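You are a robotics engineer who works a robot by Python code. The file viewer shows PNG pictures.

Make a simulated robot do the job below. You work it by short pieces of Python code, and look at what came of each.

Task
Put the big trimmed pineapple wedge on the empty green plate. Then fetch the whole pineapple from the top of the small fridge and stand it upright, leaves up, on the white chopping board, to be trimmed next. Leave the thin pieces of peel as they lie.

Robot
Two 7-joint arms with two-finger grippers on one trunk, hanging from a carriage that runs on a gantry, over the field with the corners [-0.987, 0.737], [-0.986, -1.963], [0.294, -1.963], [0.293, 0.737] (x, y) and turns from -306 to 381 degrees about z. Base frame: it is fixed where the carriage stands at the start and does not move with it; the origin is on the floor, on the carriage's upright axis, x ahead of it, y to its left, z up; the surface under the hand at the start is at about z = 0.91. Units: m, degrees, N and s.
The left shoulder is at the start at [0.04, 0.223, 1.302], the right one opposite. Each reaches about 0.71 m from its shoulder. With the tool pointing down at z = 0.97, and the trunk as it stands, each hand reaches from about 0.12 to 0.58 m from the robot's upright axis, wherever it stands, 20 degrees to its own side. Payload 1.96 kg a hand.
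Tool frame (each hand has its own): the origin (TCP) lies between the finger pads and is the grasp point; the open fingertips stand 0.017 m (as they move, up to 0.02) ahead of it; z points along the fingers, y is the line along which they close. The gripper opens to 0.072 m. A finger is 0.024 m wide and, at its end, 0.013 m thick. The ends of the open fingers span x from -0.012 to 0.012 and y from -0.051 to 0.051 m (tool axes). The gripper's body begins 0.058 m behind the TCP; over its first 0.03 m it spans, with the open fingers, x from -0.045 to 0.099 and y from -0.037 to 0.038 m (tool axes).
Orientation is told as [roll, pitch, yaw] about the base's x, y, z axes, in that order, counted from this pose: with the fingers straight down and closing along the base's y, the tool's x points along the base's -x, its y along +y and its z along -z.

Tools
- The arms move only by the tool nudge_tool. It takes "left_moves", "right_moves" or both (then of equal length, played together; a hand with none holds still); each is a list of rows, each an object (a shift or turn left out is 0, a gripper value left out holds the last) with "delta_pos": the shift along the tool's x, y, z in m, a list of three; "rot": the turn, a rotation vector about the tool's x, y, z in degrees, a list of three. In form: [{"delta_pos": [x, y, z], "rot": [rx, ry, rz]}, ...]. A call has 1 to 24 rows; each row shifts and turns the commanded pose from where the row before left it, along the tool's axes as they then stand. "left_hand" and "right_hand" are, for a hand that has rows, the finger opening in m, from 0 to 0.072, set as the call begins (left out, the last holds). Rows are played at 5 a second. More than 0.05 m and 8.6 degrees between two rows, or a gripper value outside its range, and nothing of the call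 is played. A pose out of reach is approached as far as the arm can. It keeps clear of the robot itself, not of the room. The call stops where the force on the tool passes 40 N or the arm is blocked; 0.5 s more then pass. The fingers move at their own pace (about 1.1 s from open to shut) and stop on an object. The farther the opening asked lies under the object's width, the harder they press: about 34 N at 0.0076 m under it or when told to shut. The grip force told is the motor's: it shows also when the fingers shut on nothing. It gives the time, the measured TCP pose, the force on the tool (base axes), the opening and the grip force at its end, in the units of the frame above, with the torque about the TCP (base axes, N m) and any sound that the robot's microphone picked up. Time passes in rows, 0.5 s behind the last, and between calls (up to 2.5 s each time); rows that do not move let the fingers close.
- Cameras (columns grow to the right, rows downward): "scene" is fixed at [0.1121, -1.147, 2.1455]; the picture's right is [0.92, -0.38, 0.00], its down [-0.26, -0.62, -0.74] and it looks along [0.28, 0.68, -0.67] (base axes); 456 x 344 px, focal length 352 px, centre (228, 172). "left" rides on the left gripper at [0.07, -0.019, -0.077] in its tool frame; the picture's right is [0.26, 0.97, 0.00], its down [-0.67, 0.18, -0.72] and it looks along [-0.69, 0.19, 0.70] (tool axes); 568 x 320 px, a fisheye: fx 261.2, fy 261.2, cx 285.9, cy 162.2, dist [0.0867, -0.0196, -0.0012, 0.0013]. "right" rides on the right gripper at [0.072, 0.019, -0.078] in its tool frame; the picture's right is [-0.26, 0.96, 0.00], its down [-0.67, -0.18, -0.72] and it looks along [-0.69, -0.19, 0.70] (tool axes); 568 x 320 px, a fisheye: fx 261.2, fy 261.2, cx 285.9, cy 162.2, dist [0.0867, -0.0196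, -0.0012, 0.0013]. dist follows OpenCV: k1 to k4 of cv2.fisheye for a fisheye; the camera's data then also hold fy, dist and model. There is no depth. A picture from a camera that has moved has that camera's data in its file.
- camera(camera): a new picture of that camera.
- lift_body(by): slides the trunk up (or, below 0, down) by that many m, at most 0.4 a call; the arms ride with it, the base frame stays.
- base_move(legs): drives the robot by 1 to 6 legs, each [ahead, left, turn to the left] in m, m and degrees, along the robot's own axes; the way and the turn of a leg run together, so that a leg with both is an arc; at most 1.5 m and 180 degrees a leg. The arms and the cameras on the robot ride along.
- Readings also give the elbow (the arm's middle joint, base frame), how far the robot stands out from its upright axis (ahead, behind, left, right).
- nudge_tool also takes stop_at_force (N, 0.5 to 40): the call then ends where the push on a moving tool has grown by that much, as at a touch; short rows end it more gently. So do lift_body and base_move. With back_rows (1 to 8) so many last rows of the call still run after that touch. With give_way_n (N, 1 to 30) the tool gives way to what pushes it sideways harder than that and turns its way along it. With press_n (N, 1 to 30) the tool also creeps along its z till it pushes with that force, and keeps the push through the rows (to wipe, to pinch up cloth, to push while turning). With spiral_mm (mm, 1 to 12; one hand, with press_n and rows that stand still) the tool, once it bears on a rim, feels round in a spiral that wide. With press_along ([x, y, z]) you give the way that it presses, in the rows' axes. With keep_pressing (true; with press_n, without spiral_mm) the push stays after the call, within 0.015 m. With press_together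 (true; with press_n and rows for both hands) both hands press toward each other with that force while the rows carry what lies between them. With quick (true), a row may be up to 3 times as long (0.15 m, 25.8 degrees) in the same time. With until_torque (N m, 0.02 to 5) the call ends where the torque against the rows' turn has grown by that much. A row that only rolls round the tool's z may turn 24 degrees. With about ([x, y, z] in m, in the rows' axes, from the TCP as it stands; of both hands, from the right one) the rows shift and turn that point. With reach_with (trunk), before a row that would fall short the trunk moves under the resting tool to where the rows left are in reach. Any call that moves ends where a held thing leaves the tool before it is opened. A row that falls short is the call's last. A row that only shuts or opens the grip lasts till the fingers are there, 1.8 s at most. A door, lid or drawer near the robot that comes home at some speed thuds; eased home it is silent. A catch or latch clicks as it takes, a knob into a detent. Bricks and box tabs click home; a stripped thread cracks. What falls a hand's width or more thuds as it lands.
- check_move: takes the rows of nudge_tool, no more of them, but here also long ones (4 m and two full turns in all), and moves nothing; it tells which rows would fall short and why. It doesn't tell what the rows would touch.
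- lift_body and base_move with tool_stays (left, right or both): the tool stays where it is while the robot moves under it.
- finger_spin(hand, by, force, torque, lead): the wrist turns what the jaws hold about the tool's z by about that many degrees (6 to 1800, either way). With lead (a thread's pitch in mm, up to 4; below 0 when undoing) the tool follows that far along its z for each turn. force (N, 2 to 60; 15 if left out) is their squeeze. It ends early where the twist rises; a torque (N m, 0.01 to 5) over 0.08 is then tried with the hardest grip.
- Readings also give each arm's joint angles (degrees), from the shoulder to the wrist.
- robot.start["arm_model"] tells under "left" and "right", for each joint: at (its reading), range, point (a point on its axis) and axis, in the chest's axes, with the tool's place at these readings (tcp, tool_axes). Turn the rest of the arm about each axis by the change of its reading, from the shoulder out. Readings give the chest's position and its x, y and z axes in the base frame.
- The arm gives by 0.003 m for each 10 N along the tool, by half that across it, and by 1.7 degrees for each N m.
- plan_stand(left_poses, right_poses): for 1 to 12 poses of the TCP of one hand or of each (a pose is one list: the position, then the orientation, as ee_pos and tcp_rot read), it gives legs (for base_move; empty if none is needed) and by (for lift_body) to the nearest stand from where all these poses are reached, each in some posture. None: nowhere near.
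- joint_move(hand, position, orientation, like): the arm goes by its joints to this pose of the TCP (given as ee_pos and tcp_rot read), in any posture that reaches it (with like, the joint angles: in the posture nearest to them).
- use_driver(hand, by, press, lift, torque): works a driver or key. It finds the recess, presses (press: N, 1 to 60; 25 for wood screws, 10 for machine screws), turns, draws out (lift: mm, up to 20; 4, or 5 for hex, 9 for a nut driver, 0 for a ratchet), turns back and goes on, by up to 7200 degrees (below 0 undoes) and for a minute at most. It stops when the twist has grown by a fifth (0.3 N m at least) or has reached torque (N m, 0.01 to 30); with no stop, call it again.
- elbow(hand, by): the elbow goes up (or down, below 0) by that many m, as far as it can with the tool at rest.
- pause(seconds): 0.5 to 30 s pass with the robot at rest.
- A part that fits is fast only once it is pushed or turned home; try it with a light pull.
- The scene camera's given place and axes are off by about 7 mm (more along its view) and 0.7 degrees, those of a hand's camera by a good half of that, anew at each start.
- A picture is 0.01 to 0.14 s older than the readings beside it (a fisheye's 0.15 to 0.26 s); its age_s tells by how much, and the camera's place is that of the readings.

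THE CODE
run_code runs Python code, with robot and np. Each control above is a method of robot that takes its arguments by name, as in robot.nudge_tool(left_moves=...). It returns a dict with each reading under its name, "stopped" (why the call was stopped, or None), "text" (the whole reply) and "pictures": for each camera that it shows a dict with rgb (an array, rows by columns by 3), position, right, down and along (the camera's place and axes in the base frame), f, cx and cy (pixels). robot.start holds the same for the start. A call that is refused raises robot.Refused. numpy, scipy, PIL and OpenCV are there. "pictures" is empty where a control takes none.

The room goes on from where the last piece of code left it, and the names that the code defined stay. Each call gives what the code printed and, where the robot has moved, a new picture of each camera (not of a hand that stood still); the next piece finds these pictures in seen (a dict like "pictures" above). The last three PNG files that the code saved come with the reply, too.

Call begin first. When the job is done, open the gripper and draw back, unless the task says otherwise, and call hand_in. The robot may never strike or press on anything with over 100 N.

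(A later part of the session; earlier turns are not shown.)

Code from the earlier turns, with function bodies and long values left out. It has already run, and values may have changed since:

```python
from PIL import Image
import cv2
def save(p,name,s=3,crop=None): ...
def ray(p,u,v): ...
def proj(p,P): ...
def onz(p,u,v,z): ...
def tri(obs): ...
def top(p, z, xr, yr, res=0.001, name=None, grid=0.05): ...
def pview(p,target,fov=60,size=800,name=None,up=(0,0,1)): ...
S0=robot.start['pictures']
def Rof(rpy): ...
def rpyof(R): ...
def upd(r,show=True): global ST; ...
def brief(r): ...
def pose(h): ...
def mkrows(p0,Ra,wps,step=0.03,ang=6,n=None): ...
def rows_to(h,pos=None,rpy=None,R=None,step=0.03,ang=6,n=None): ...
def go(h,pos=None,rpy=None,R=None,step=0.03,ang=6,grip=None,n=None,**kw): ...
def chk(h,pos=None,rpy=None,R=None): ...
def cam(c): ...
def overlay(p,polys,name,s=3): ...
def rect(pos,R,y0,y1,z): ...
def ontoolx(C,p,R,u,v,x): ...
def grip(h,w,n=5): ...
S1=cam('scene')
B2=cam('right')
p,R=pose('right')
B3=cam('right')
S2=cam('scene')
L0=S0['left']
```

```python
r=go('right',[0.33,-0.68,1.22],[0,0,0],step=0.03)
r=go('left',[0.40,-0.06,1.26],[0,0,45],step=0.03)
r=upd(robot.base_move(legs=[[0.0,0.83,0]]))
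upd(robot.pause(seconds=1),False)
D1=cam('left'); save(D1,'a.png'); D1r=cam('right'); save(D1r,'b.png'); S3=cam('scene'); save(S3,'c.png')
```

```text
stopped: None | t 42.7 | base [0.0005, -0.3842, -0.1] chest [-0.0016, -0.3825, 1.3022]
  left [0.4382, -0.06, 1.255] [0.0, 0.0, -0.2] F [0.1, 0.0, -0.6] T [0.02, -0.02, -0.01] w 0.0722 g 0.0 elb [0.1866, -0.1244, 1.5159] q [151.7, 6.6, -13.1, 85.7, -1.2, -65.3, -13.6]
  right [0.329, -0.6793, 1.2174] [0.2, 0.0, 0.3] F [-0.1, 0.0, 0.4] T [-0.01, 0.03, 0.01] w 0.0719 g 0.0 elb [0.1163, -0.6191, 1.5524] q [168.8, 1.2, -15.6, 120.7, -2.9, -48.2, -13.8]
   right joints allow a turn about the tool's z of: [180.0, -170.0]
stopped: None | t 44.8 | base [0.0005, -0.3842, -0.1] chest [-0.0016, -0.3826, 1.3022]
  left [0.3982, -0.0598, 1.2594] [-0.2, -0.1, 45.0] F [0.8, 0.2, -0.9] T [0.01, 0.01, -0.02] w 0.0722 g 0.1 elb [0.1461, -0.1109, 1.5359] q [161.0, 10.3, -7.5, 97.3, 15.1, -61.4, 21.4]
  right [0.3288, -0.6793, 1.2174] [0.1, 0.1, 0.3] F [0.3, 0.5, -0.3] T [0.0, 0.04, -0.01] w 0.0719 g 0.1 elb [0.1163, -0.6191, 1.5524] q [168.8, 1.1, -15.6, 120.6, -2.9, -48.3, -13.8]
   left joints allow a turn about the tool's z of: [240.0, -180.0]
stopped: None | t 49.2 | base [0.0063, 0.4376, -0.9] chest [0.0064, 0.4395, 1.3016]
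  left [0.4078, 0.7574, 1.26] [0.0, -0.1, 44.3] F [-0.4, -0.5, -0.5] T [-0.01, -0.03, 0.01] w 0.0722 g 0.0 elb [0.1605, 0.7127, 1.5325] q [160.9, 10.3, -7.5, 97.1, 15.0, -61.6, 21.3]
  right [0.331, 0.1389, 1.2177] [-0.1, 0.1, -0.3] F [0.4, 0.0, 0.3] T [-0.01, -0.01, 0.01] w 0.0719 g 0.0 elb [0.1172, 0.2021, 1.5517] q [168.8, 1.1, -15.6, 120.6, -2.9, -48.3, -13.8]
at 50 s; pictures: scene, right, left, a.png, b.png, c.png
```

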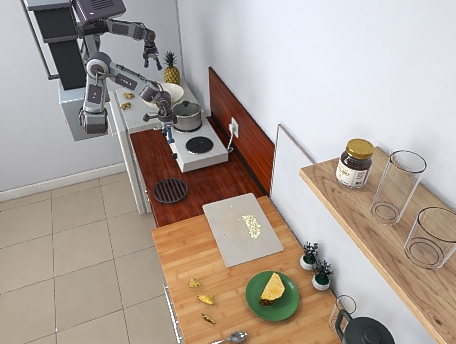

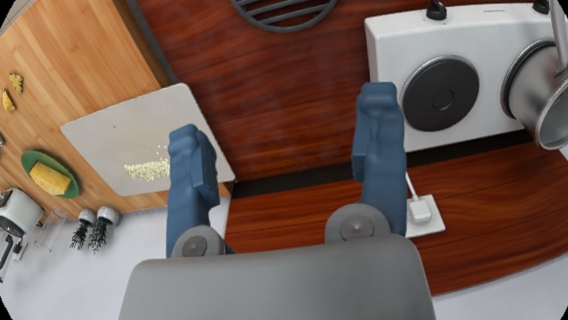

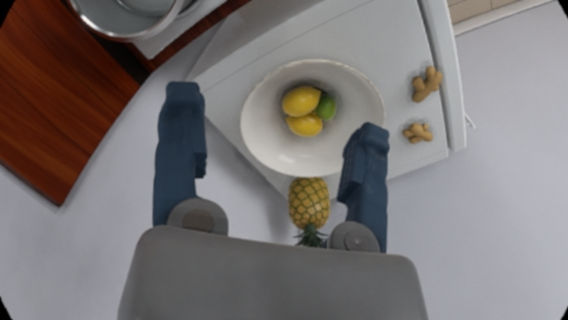

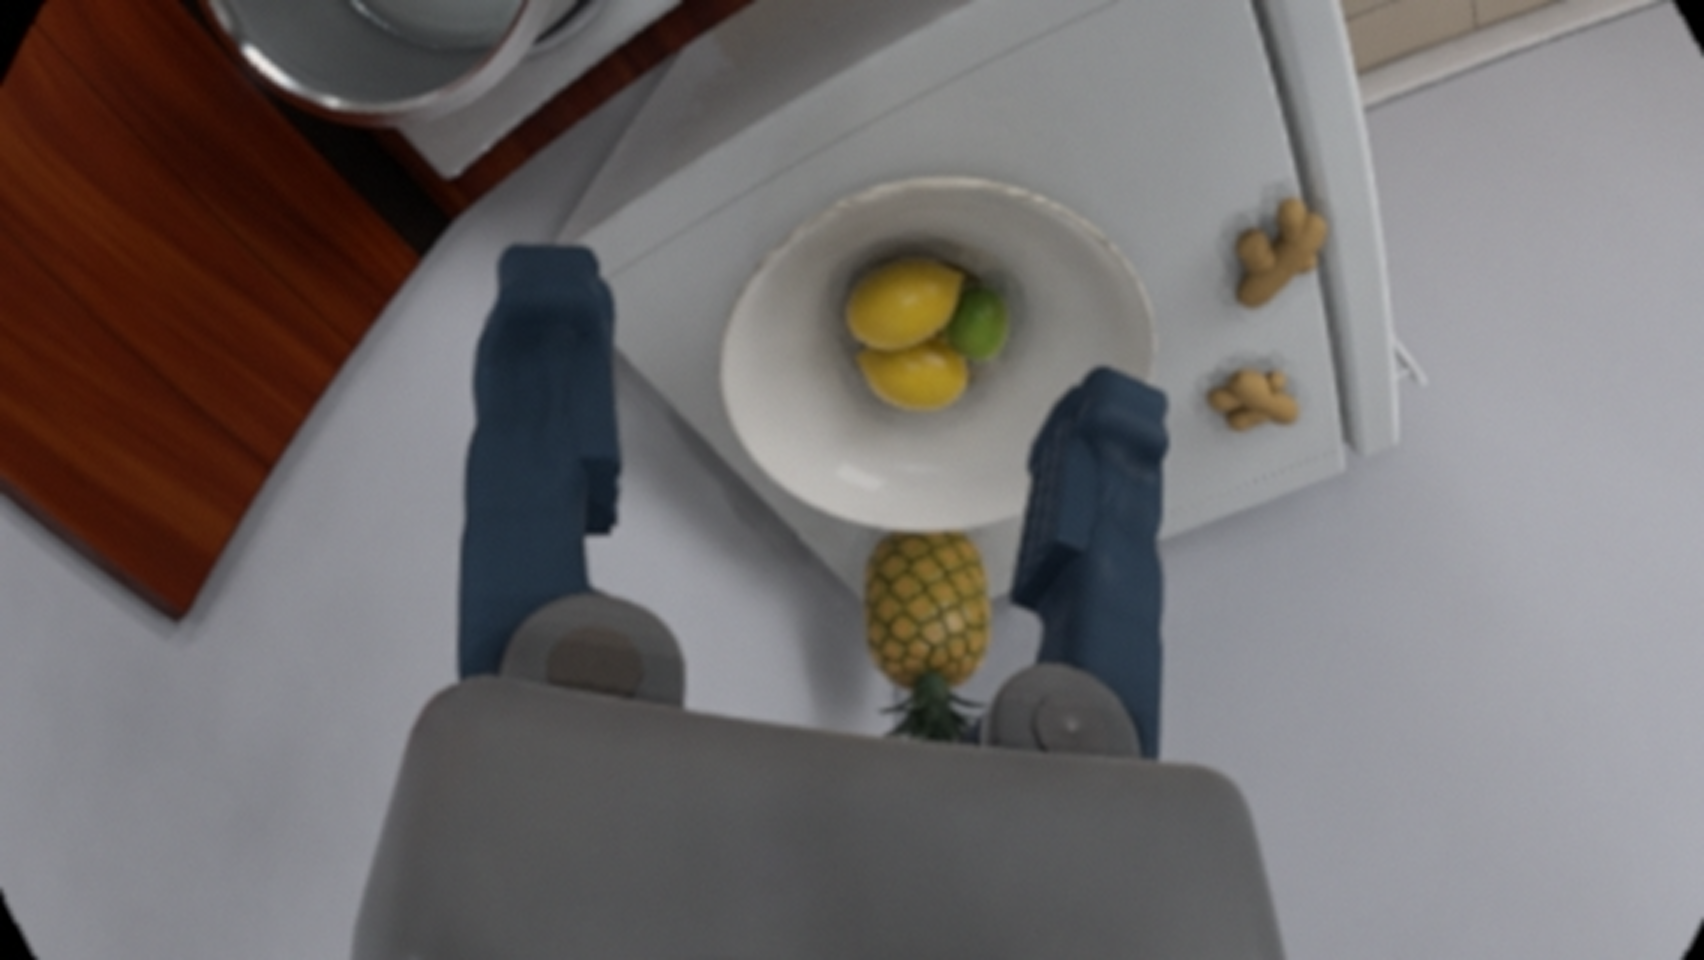

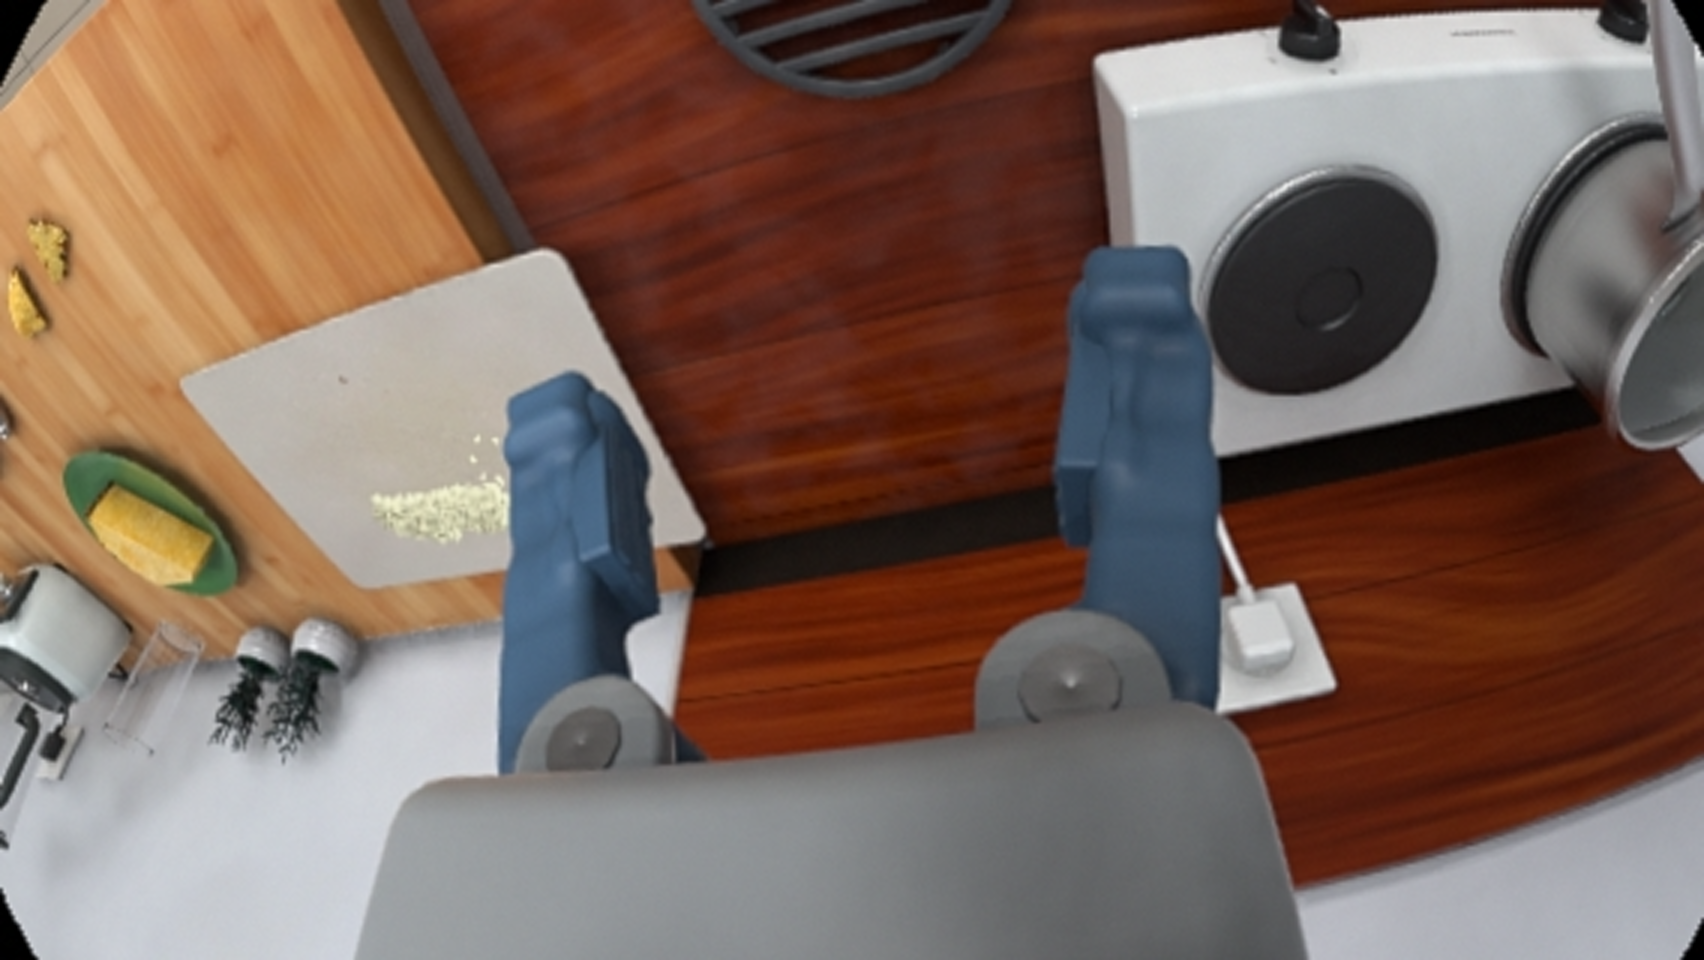

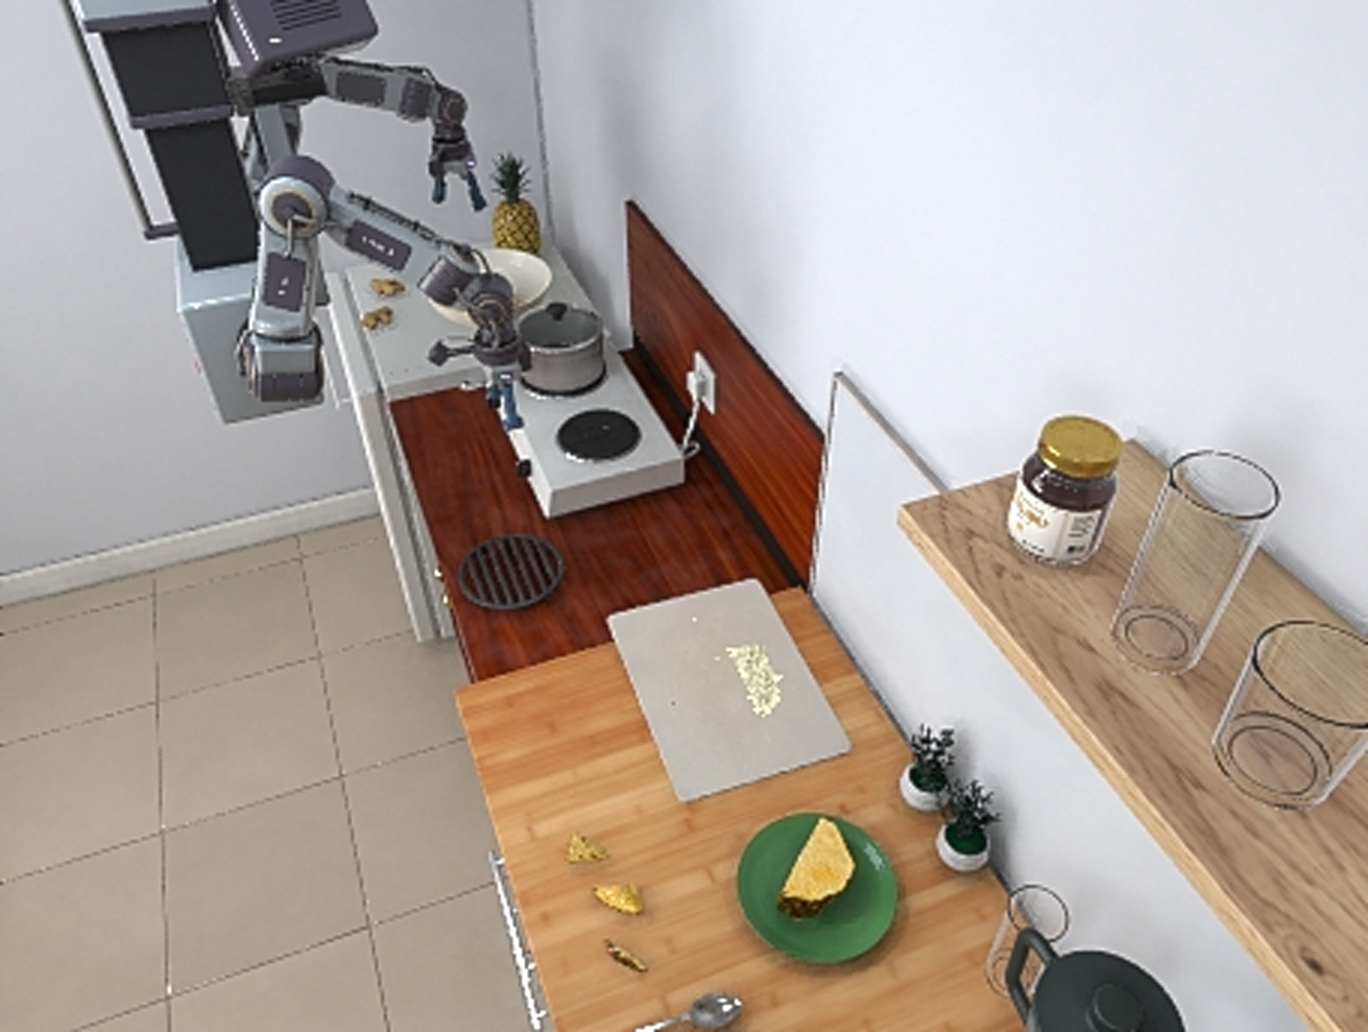

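```python
def t3(*obs): 
    X,e=tri([(p,u/3-.5,v/3-.5) for p,u,v in obs]); return X.round(4),e
print('body',t3((S3,517,228),(L0,1618,532),(D1,928,606)))
print('crown base',t3((S3,512,200),(L0,1655,585),(D1,932,680)))
print('lime',t3((S0['scene'],477,302),(L0,1603,325),(D1,980,325)))
print('ginger1',t3((S3,386,287),(D1,1255,402)))
print('ginger2',t3((S3,378,318),(D1,1282,255)))
print('fridge far front corner',t3((S3,322,274),(D1,1398,440)))
print('backsplash top',t3((S2,630,200),(L0,1343,830),(D1,180,622)))
```

```text
body (array([0.6328, 1.254 , 0.9097]), [0.0152, 0.0047, 0.013])
crown base (array([0.634 , 1.2638, 0.9827]), [0.0109, 0.0062, 0.0092])
lime (array([0.4608, 0.9985, 0.8819]), [0.0166, 0.0097, 0.0076])
ginger1 (array([0.2926, 1.1725, 0.8761]), [0.0074, 0.0074])
ginger2 (array([0.2483, 1.0453, 0.8752]), [0.01, 0.01])
fridge far front corner (array([0.1658, 1.2927, 0.874 ]), [0.0031, 0.0031])
backsplash top (array([0.7658, 0.7552, 1.1827]), [0.0083, 0.0094, 0.005])
at 50 s; pictures: none, as the robot has not moved
```

```python
r=upd(robot.base_move(legs=[[0.10,0.28,0.9]]))
r=go('left',[0.46,1.02,1.20],[0,-20,40],step=0.03)
upd(robot.pause(seconds=1),False)
PA=np.array([0.633,1.255,0.98])
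D2=cam('left'); save(D2,'a.png'); d2=pview(D2,PA,50,name='b.png')
```

```text
stopped: None | t 52.4 | base [0.1039, 0.7148, 0.1] chest [0.1089, 0.7178, 1.3018]
  left [0.5066, 1.041, 1.2597] [-0.1, 0.0, 45.1] F [0.6, -0.8, 0.8] T [0.02, 0.01, 0.02] w 0.0722 g 0.0 elb [0.2582, 0.9906, 1.5348] q [160.9, 10.3, -7.5, 97.1, 15.0, -61.6, 21.3]
  right [0.439, 0.4221, 1.2171] [0.0, 0.1, 0.4] F [0.4, 0.5, -0.1] T [0.03, -0.01, 0.0] w 0.0719 g 0.0 elb [0.2257, 0.4823, 1.5547] q [168.8, 1.1, -15.6, 120.6, -2.9, -48.3, -13.8]
stopped: None | t 53.8 | base [0.1077, 0.7169, -0.2] chest [0.1084, 0.7192, 1.3019]
  left [0.4577, 1.0204, 1.1995] [0.0, -20.1, 40.1] F [-0.7, 0.8, 0.2] T [-0.05, 0.04, -0.02] w 0.0722 g 0.0 elb [0.2248, 0.9253, 1.5539] q [169.4, -4.3, -10.0, 130.6, 4.9, -22.5, 29.4]
  right [0.439, 0.4229, 1.2193] [0.0, 0.1, 0.4] F [0.0, -0.4, -0.4] T [-0.04, -0.02, 0.01] w 0.0719 g 0.1 elb [0.2239, 0.4829, 1.5527] q [168.7, 1.1, -15.6, 120.7, -2.9, -48.2, -13.8]
   left joints allow a turn about the tool's z of: [170.0, -140.0]
at 55 s; pictures: scene, right, left, a.png, b.png
```

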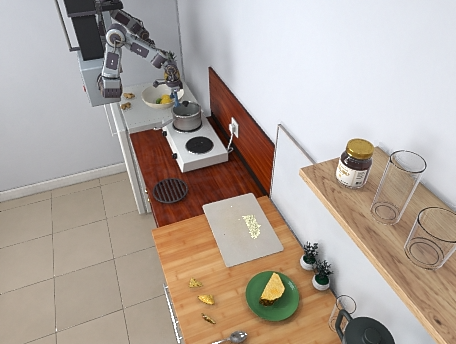

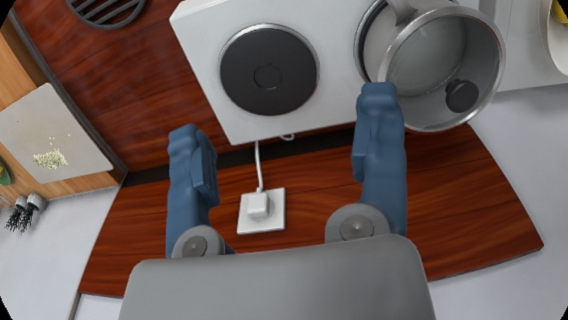

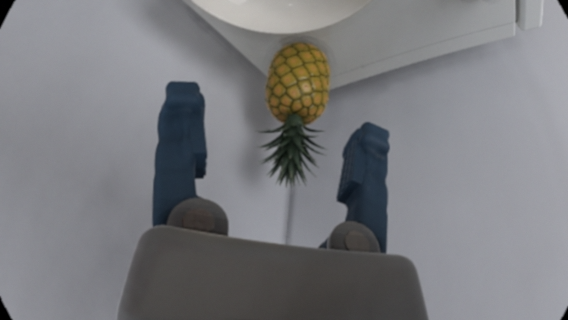

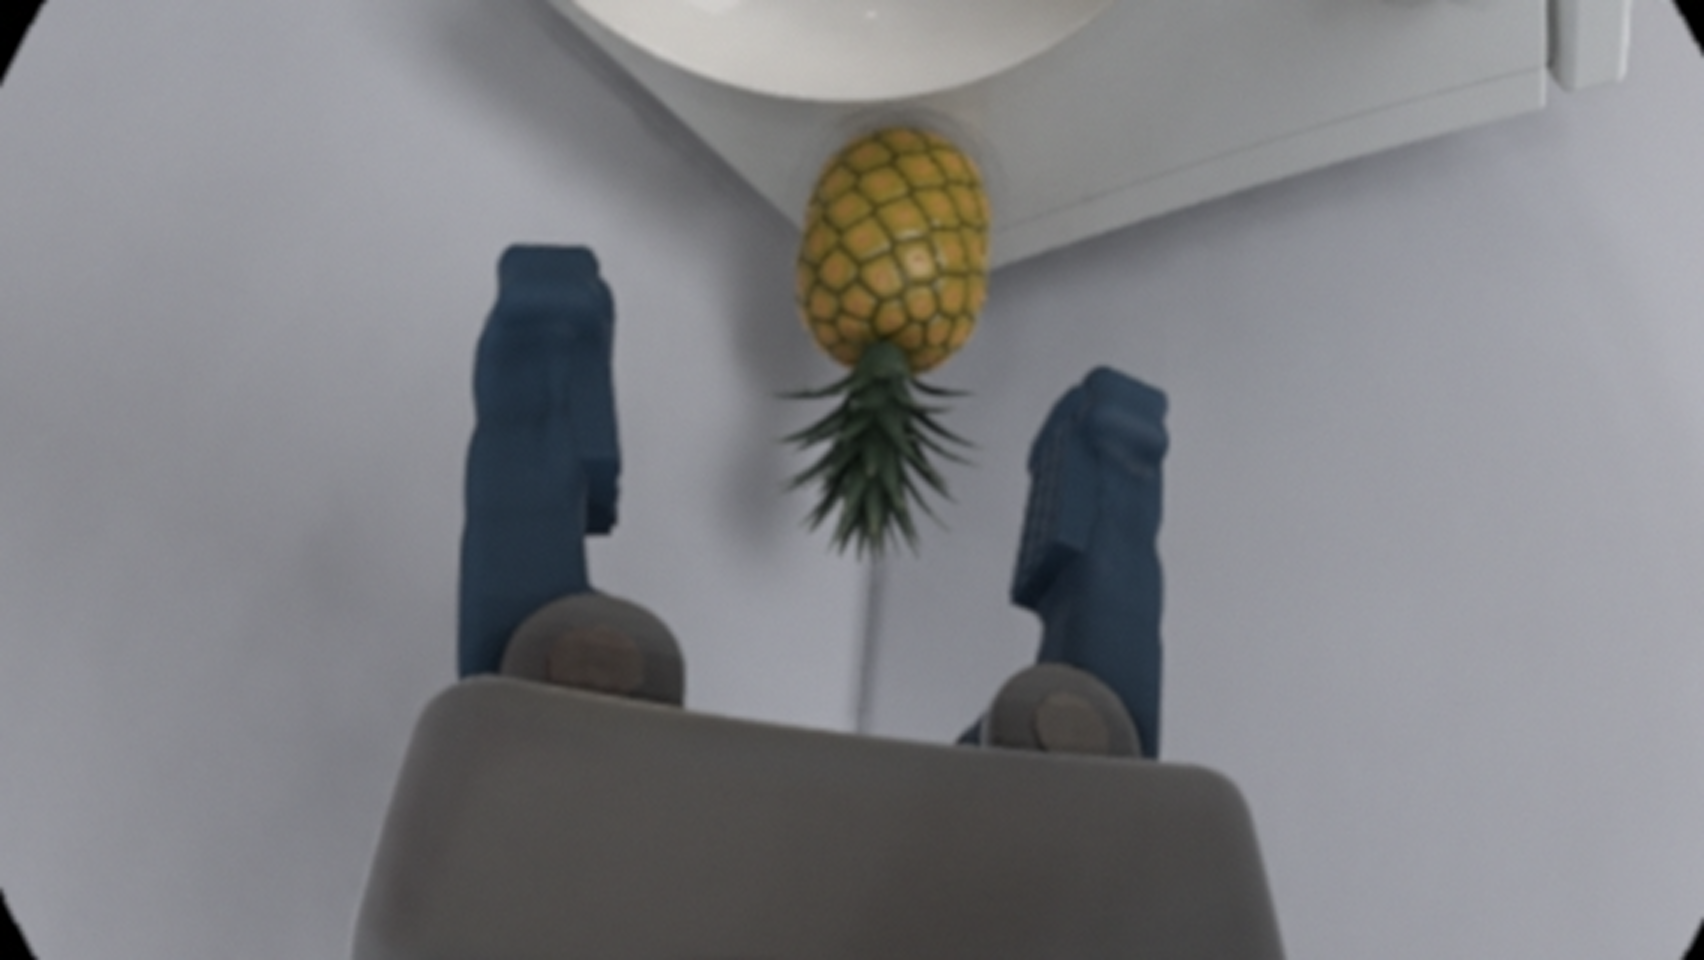

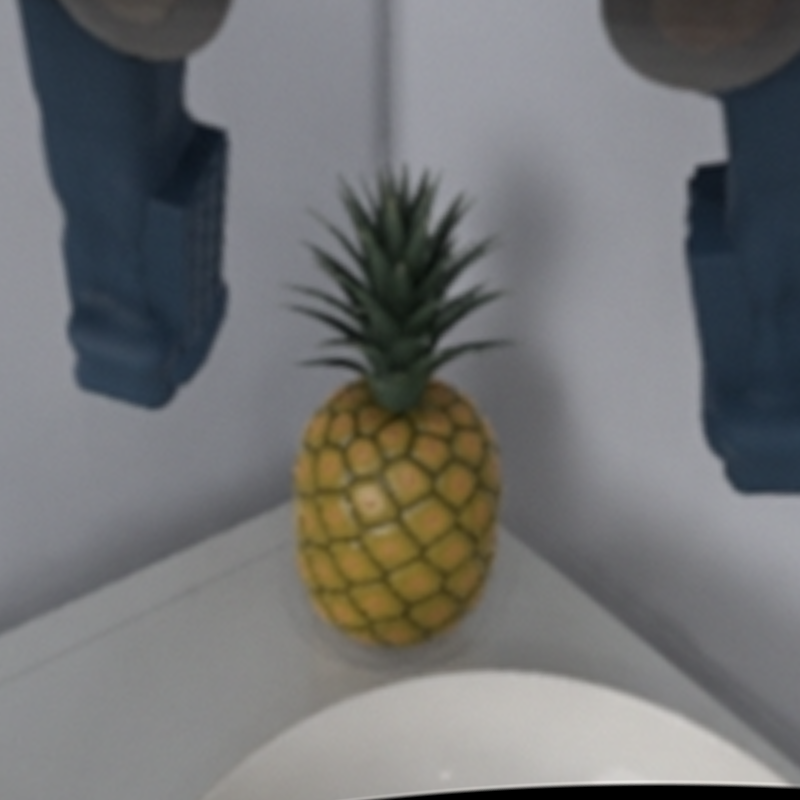

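```python
print('wall floor line',onz(S3,0,608/3,0),onz(S3,378/3,515/3,0))
print(t3((D1,932,680),(D2,885,355),(S3,512,200)))
print('fridge corner',t3((D1,1343,470),(D2,1545,106)))
print('door corner',t3((D1,1398,440),(D2,1628,78)))
r=go('left',[0.58,1.04,1.14],[0,-35,70],step=0.03)
upd(robot.pause(seconds=1),False)
D3=cam('left'); d3=pview(D3,PA,50,name='a.png')
r=go('left',[0.46,1.14,1.14],[0,-35,20],step=0.03)
upd(robot.pause(seconds=1),False)
D4=cam('left'); d4=pview(D4,PA,50,name='b.png')
```

```text
wall floor line [-0.87967826  1.40762436  0.        ] [0.15500512 1.39589884 0.        ]
(array([0.6381, 1.2668, 0.9771]), [0.0086, 0.0031, 0.0104])
fridge corner (array([0.2014, 1.3755, 0.8255]), [0.0027, 0.0027])
door corner (array([0.1356, 1.3714, 0.8205]), [0.0039, 0.0039])
stopped: None | t 56.6 | base [0.1077, 0.7169, -0.2] chest [0.1084, 0.7192, 1.3019]
  left [0.5835, 1.0405, 1.14] [0.1, -34.9, 69.9] F [-0.3, -0.3, -0.4] T [0.03, -0.01, -0.02] w 0.0722 g 0.0 elb [0.3503, 0.8896, 1.4562] q [133.8, -12.2, -7.1, 94.5, 22.7, -27.9, 62.0]
  right [0.439, 0.423, 1.2193] [0.0, 0.1, 0.4] F [-0.8, -0.1, 0.8] T [0.02, 0.01, 0.02] w 0.0719 g 0.0 elb [0.2239, 0.4829, 1.5527] q [168.7, 1.1, -15.6, 120.7, -2.9, -48.2, -13.8]
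   left joints allow a turn about the tool's z of: [70.0, -140.0]
stopped: None | t 60.0 | base [0.1077, 0.7169, -0.2] chest [0.109, 0.7178, 1.2997]
  left [0.4581, 1.1363, 1.1407] [0.0, -35.2, 20.2] F [0.3, -0.1, 0.3] T [0.03, -0.01, -0.01] w 0.0722 g 0.1 elb [0.2618, 1.0224, 1.5214] q [157.5, 14.2, -38.3, 131.1, -14.4, 10.9, -17.5]
  right [0.4391, 0.4228, 1.2193] [0.1, 0.1, 0.4] F [0.1, 0.5, -0.1] T [0.04, 0.03, -0.02] w 0.0719 g 0.0 elb [0.2252, 0.481, 1.5493] q [168.9, 1.1, -15.6, 120.6, -2.9, -48.4, -13.8]
   left joints allow a turn about the tool's z of: [160.0, -190.0]
at 61 s; pictures: scene, left, a.png, b.png
```

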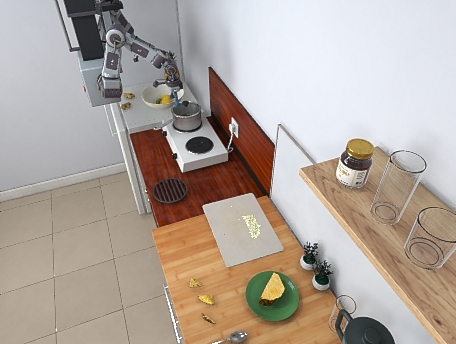

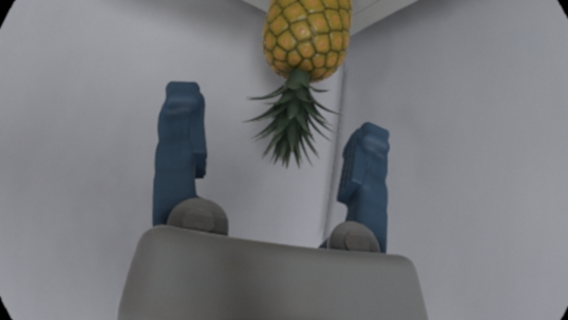

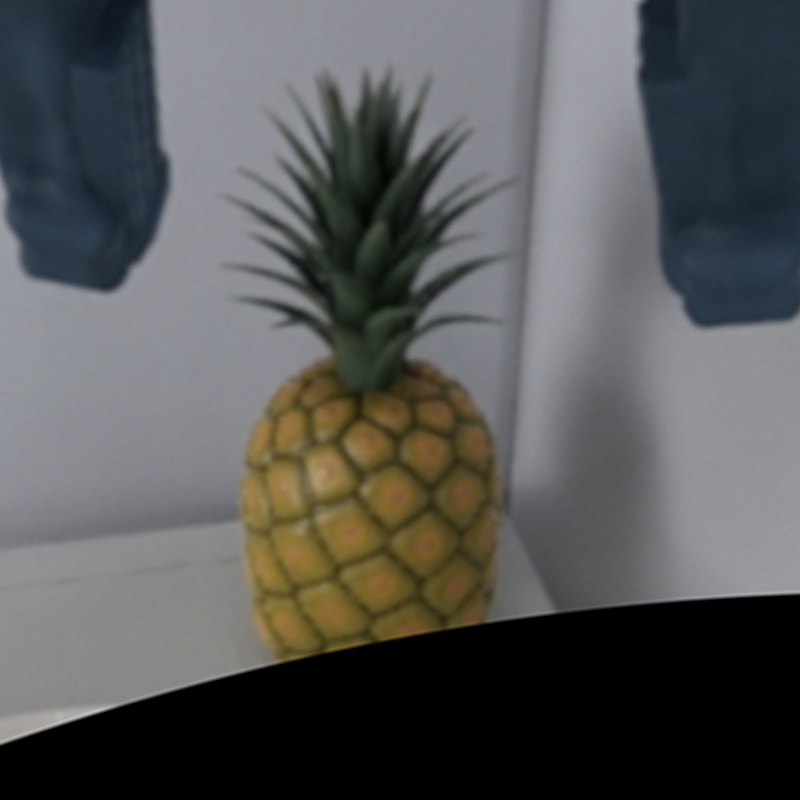

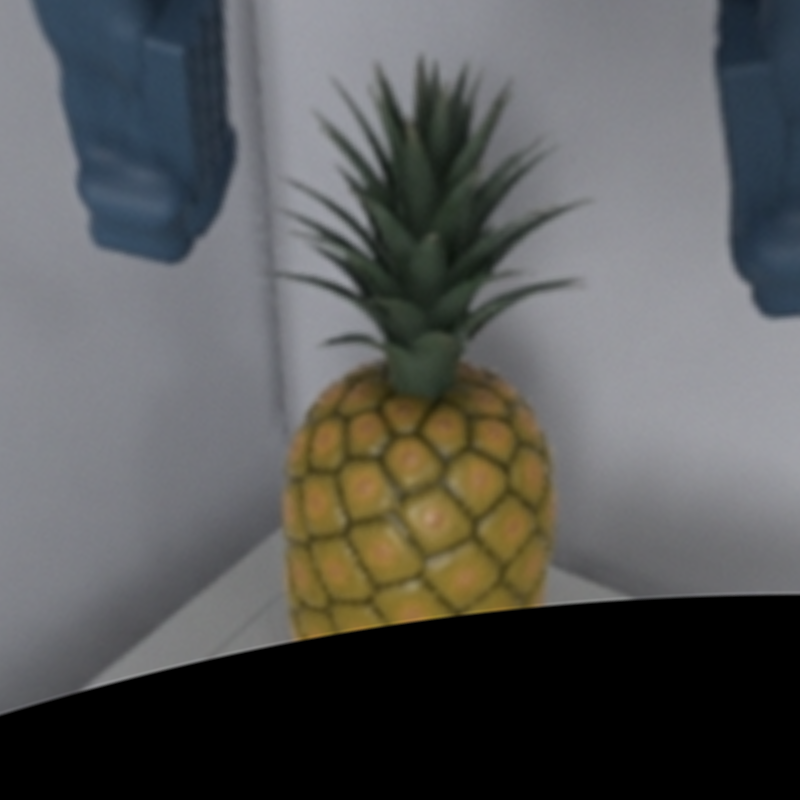

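```python
X,e=tri([(d2,397,398),(d3,368,380),(d4,422,386)]); print('neck base',X,e); NB=X
X,e=tri([(d2,396,175),(d3,370,80),(d4,430,65)]); print('top',X,e)
X,e=tri([(d2,397,500),(d3,370,500),(d4,420,505)]); print('body',X,e)
def side(p,C,name=None,w=0.1,z0=0.8,z1=1.14,res=0.0004):
    o=np.array(p['position']); a=np.array([C[0]-o[0],C[1]-o[1],0]); a/=np.linalg.norm(a); r=np.cross(a,[0,0,1])
    S,Zz=np.meshgrid(np.arange(-w,w,res),np.arange(z1,z0,-res))
    P=np.array([C[0],C[1],0])+S[...,None]*r+Zz[...,None]*np.array([0,0,1.])
    uv=proj(p,P).astype(np.float32); im=cv2.remap(p['rgb'],uv[...,0],uv[...,1],cv2.INTER_CUBIC).copy()
    ov=im.copy()
    for z in np.arange(np.ceil(z0/.02)*.02,z1,.02):
        k=int(round((z1-z)/res)); cv2.line(ov,(0,k),(im.shape[1],k),(0,255,255),1); cv2.putText(im,'%.2f'%z,(2,k-2),0,0.45,(255,0,0),1); cv2.putText(ov,'%.2f'%z,(2,k-2),0,0.45,(255,0,0),1)
    for s in np.arange(-w,w,.02):
        k=int(round((s+w)/res)); cv2.line(ov,(k,0),(k,im.shape[0]),(0,255,255),1)
    im=cv2.addWeighted(ov,.3,im,.7,0)
    if name: Image.fromarray(im).save(name)
    return im
Image.fromarray(np.hstack([side(D,NB) for D in (D2,D3,D4)])).save('a.png')
print('fridge edge line', t3((D1,1343,470),(D2,1545,106)))
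top(D1,0.90,(0.1,0.8),(0.7,1.45),name='b.png')
top(D2,0.90,(0.1,0.8),(0.7,1.45),name='c.png')
```

```text
neck base [0.61500595 1.233425   1.00207431] [0.001, 0.0011, 0.0001]
top [0.61771798 1.23491825 1.11655717] [0.0017, 0.0013, 0.0014]
body [0.61350304 1.23148779 0.94278021] [0.0064, 0.0032, 0.0033]
fridge edge line (array([0.2014, 1.3755, 0.8255]), [0.0027, 0.0027])
at 61 s; pictures: a.png, b.png, c.png
```

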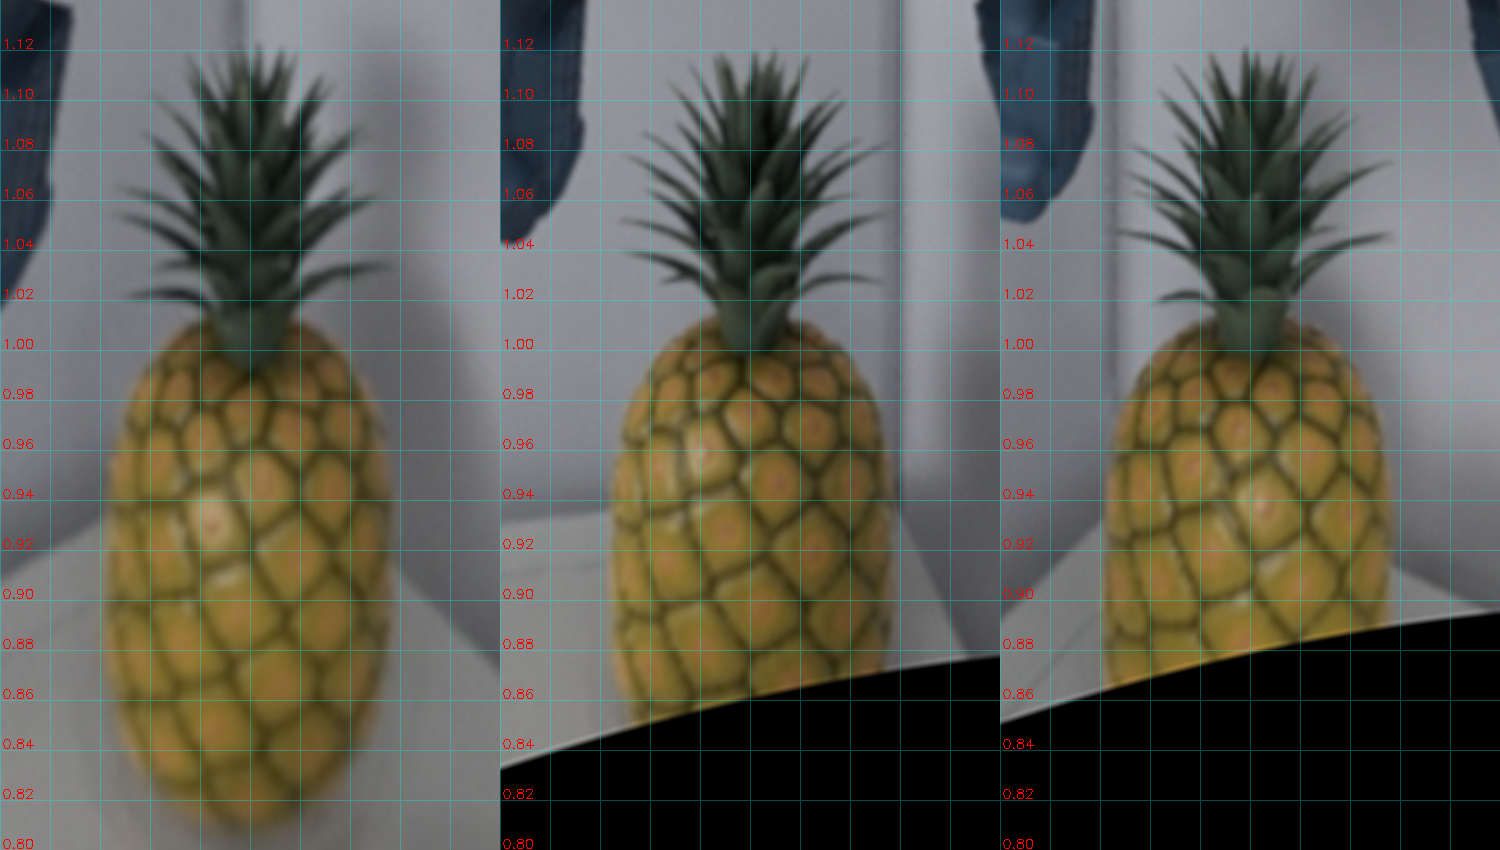

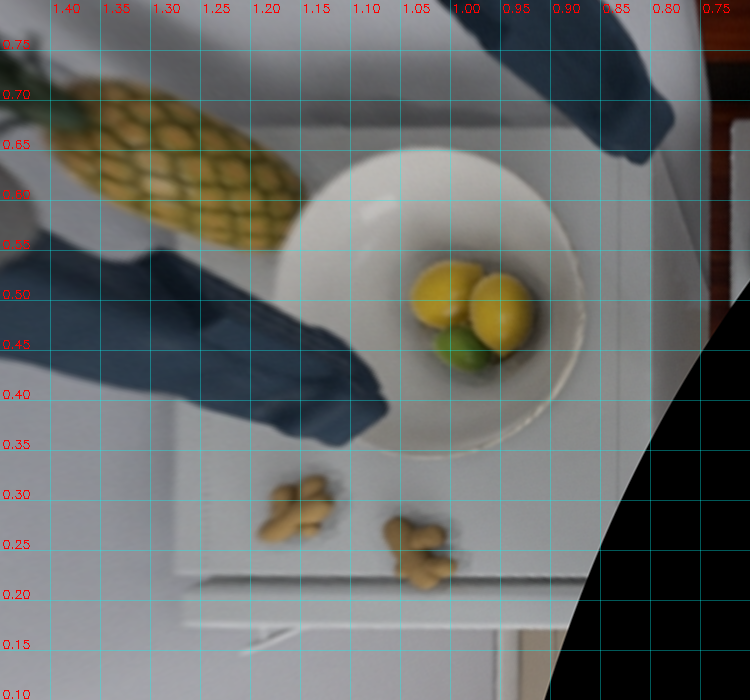

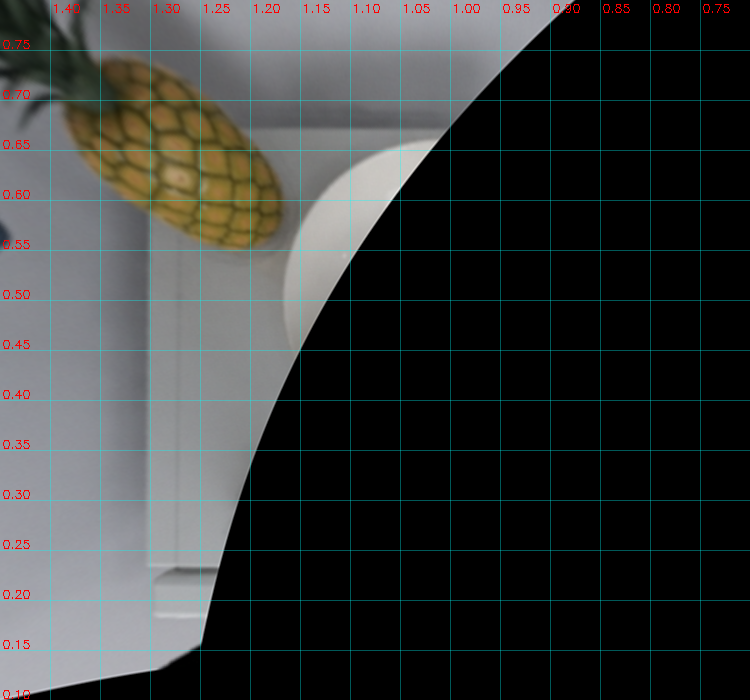

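```python
o,d=ray(S0['scene'],243/3,625/3)
for x in(-0.094,-0.08): print('trunk bottom rear right',o+d*(x-o[0])/d[0])
print(t3((S0['scene'],243,625),(S1,278,897)))
r=go('left',[0.50,1.08,1.20],[0,0,40],step=0.03)
print(robot.plan_stand(left_poses=[[0.615,1.233,1.06,0,0,40],[0.615,1.233,1.2,0,0,40]])['text'])
Rs=lambda az,tilt,up: (lambda z,x: np.stack([x,np.cross(z,x),z],1))(np.array([np.cos(np.radians(az))*np.cos(np.radians(tilt)),np.sin(np.radians(az))*np.cos(np.radians(tilt)),-np.sin(np.radians(tilt))]), (1 if up else -1)*np.array([np.cos(np.radians(az))*np.sin(np.radians(tilt)),np.sin(np.radians(az))*np.sin(np.radians(tilt)),np.cos(np.radians(tilt))]))
for up in (True,False):
    e=rpyof(Rs(35,5,up)).tolist(); print(e)
    print(robot.plan_stand(left_poses=[[0.615,1.233,1.015]+e,[0.55,1.19,1.02]+e,[0.615,1.233,1.1]+e])['text'])
```

```text
trunk bottom rear right [-0.094       0.0740711   0.97292212]
trunk bottom rear right [-0.08       -0.00887405  1.05257321]
(array([ 0.1121, -1.147 ,  2.1455]), [0.0, 0.0])
stopped: None | t 62.9 | base [0.1077, 0.7169, -0.2] chest [0.1089, 0.7179, 1.2997]
  left [0.5006, 1.0831, 1.199] [0.1, 0.2, 39.9] F [0.4, 0.5, -0.4] T [-0.01, 0.02, 0.02] w 0.0722 g 0.2 elb [0.2883, 0.9895, 1.5179] q [152.7, 7.9, -22.8, 99.9, -6.2, -52.2, 21.0]
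  right [0.439, 0.4229, 1.2193] [0.0, 0.1, 0.4] F [-0.2, 0.8, -0.2] T [-0.01, -0.02, 0.02] w 0.0719 g 0.0 elb [0.2252, 0.481, 1.5493] q [168.9, 1.1, -15.6, 120.6, -2.9, -48.4, -13.8]
   left joints allow a turn about the tool's z of: [220.0, -190.0]
legs: [[0.15, 0.0188, 0.0]]
by: 0.0
[1.2722218725854067e-14, 85.0, -145.0]
legs: []
by: -0.1
[-6.3611093629270335e-15, -85.0, 35.000000000000014]
legs: []
by: -0.1
at 63 s; pictures: scene, left
```

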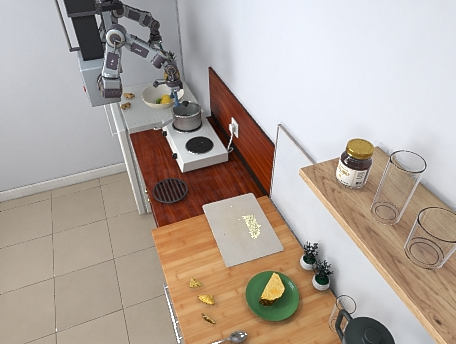

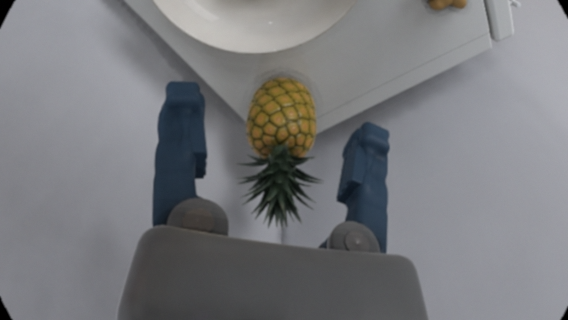

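```python
def shifted(p,d):
    q=dict(p); q['position']=np.array(p['position'])-np.array(d); return q
S1s=shifted(S1,[-0.0014,-0.382,0]); S3s=shifted(S3,[0.0064,0.4395,0])
print('bottom rear right',t3((S0['scene'],243,625),(S1s,278,897),(S3s,222,421)))
print('top rear right',t3((S0['scene'],189,503),(S1s,212,778),(S3s,177,313)))
S4=cam('scene'); save(S4,'a.png',6,(60,20,230,170))
Rr=cam('right'); save(Rr,'b.png')
print('pot knob',t3((S3,557,311),(L0,1325,447),(Rr,1385,288)))
o,d=ray(S3,466/3,386/3)
for y in (0.58,0.62,0.66): print('handle end',o+d*(y-o[1])/d[1])
```

```text
bottom rear right (array([-0.0572, -0.1437,  1.1859]), [0.0011, 0.0008, 0.0016])
top rear right (array([-0.065 , -0.1231,  1.3653]), [0.0027, 0.0015, 0.002])
pot knob (array([0.5566, 0.6135, 1.051 ]), [0.0095, 0.0059, 0.0053])
handle end [0.36254455 0.58       0.95142309]
handle end [0.36834524 0.62       0.92376642]
handle end [0.37414592 0.66       0.89610974]
at 63 s; pictures: a.png, b.png
```

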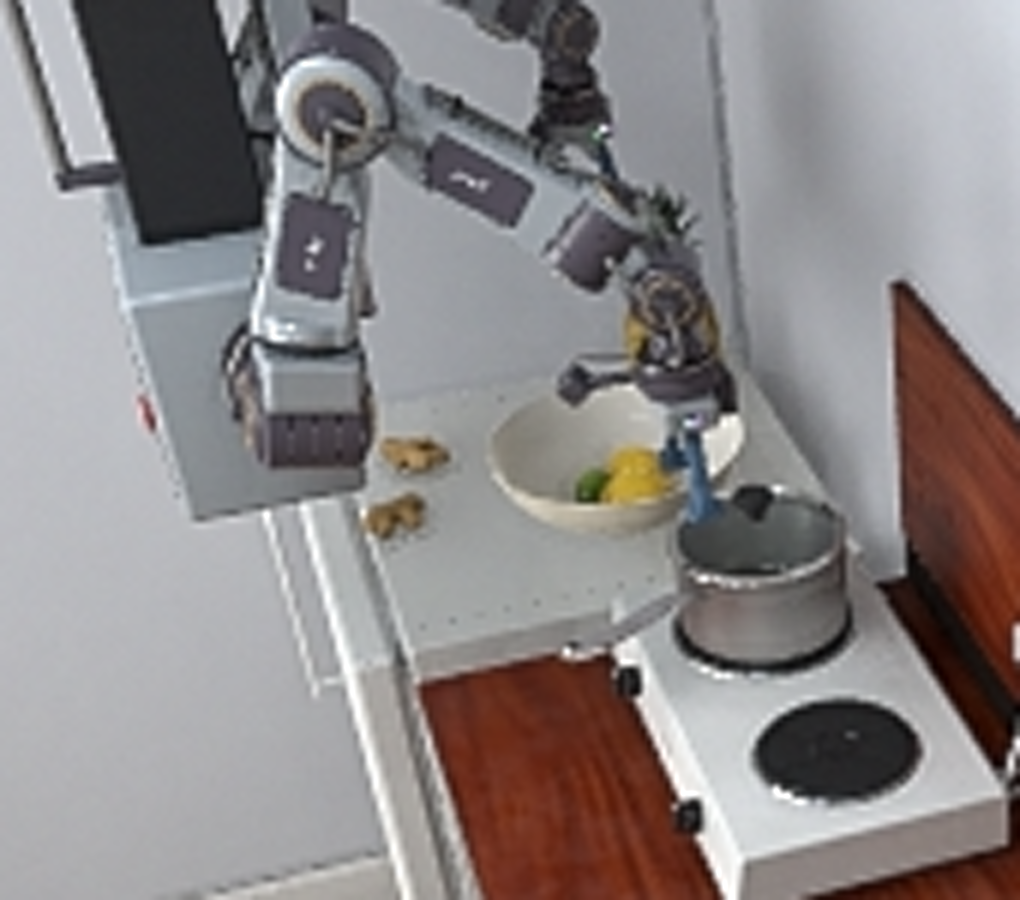

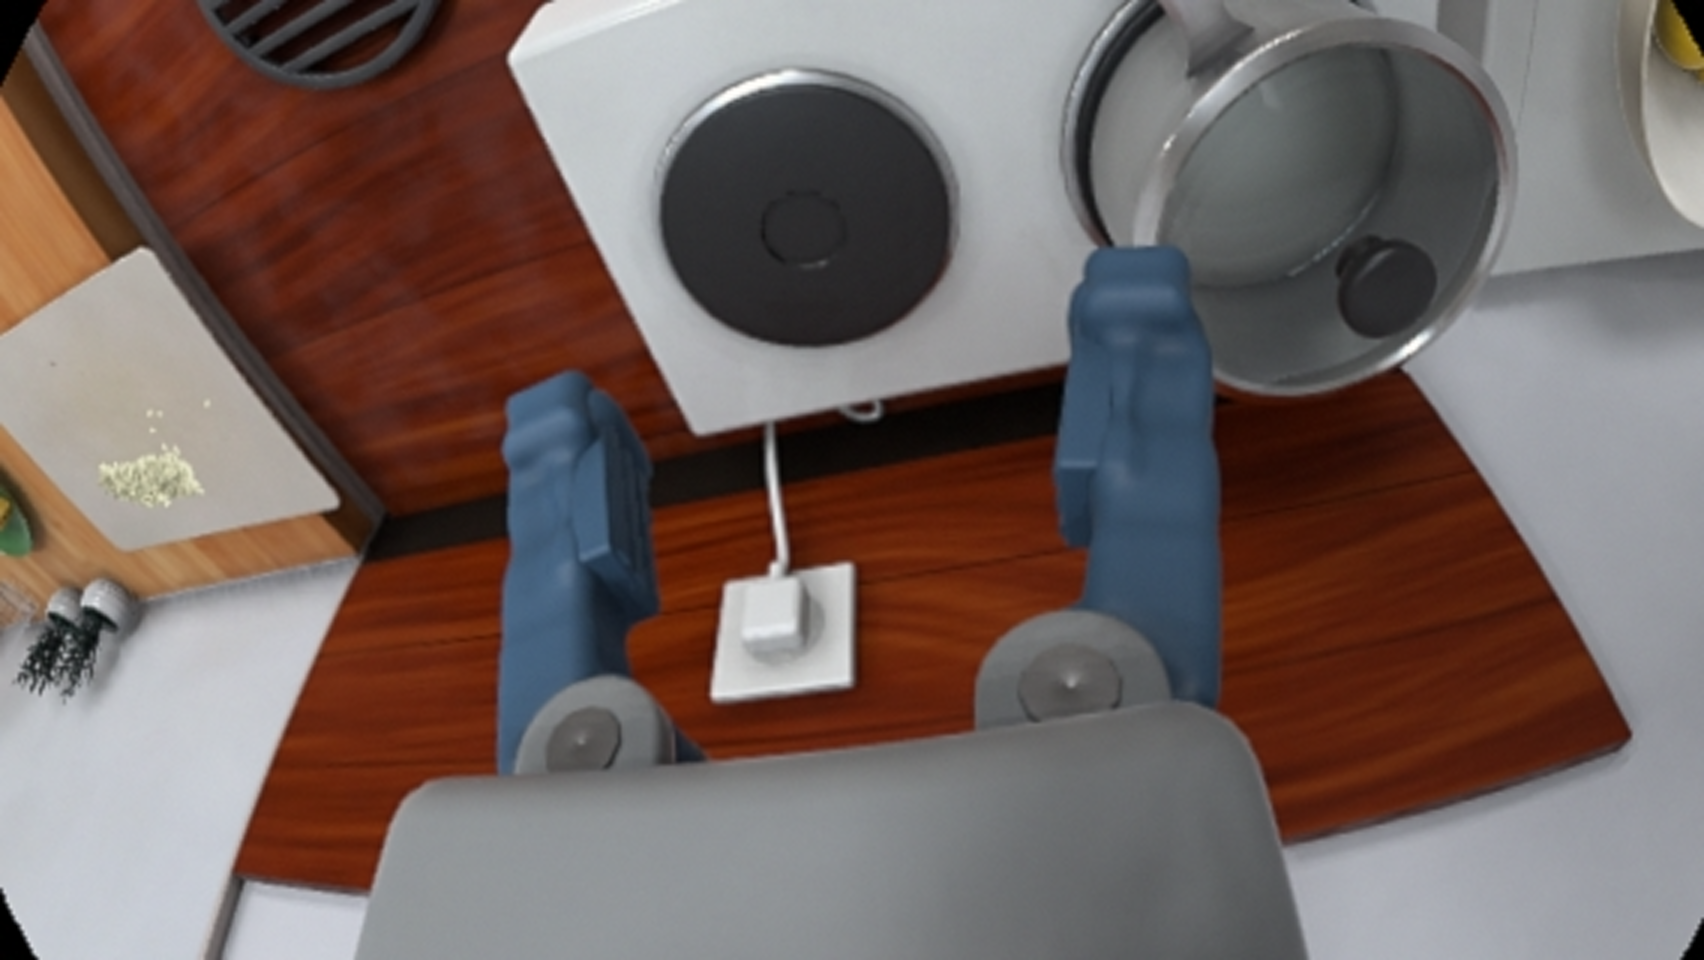

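```python
r=go('left',[0.42,1.12,1.20],[0,0,40],step=0.03)
r=upd(robot.base_move(legs=[[0.16,0.012,0.2]]))
upd(robot.pause(seconds=1),False)
D5=cam('left'); d5=pview(D5,PA+[0,0,0.04],60,name='a.png')
chk('left',[0.615,1.233,1.17],[0,0,40])
```

```text
stopped: None | t 64.1 | base [0.1077, 0.7169, -0.2] chest [0.109, 0.7179, 1.2997]
  left [0.4175, 1.1227, 1.2001] [-0.1, 0.2, 39.8] F [-0.7, -0.5, -0.8] T [0.03, 0.0, -0.01] w 0.0722 g 0.1 elb [0.2451, 0.9905, 1.5381] q [162.9, 7.1, -35.9, 115.3, -6.6, -46.8, 8.3]
  right [0.4391, 0.4229, 1.2193] [0.0, 0.1, 0.4] F [0.2, -0.1, 0.0] T [0.03, -0.01, 0.03] w 0.0719 g 0.1 elb [0.2252, 0.481, 1.5493] q [168.9, 1.1, -15.6, 120.6, -2.9, -48.4, -13.8]
   left joints allow a turn about the tool's z of: [200.0, -170.0]
stopped: None | t 65.7 | base [0.2707, 0.7293, 0.2] chest [0.2694, 0.7309, 1.3009]
  left [0.5768, 1.135, 1.2004] [-0.1, 0.3, 40.1] F [0.3, -0.2, 0.5] T [-0.04, -0.01, -0.01] w 0.0722 g 0.0 elb [0.4043, 1.0005, 1.5404] q [162.9, 7.1, -35.9, 115.2, -6.5, -46.9, 8.4]
  right [0.6009, 0.4361, 1.2186] [0.1, 0.1, 0.8] F [-0.7, -0.2, 0.2] T [-0.02, -0.01, 0.01] w 0.0719 g 0.1 elb [0.3866, 0.4953, 1.5529] q [168.9, 1.1, -15.6, 120.6, -2.9, -48.4, -13.8]
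every row is in reach
at 67 s; pictures: scene, right, left, a.png
```

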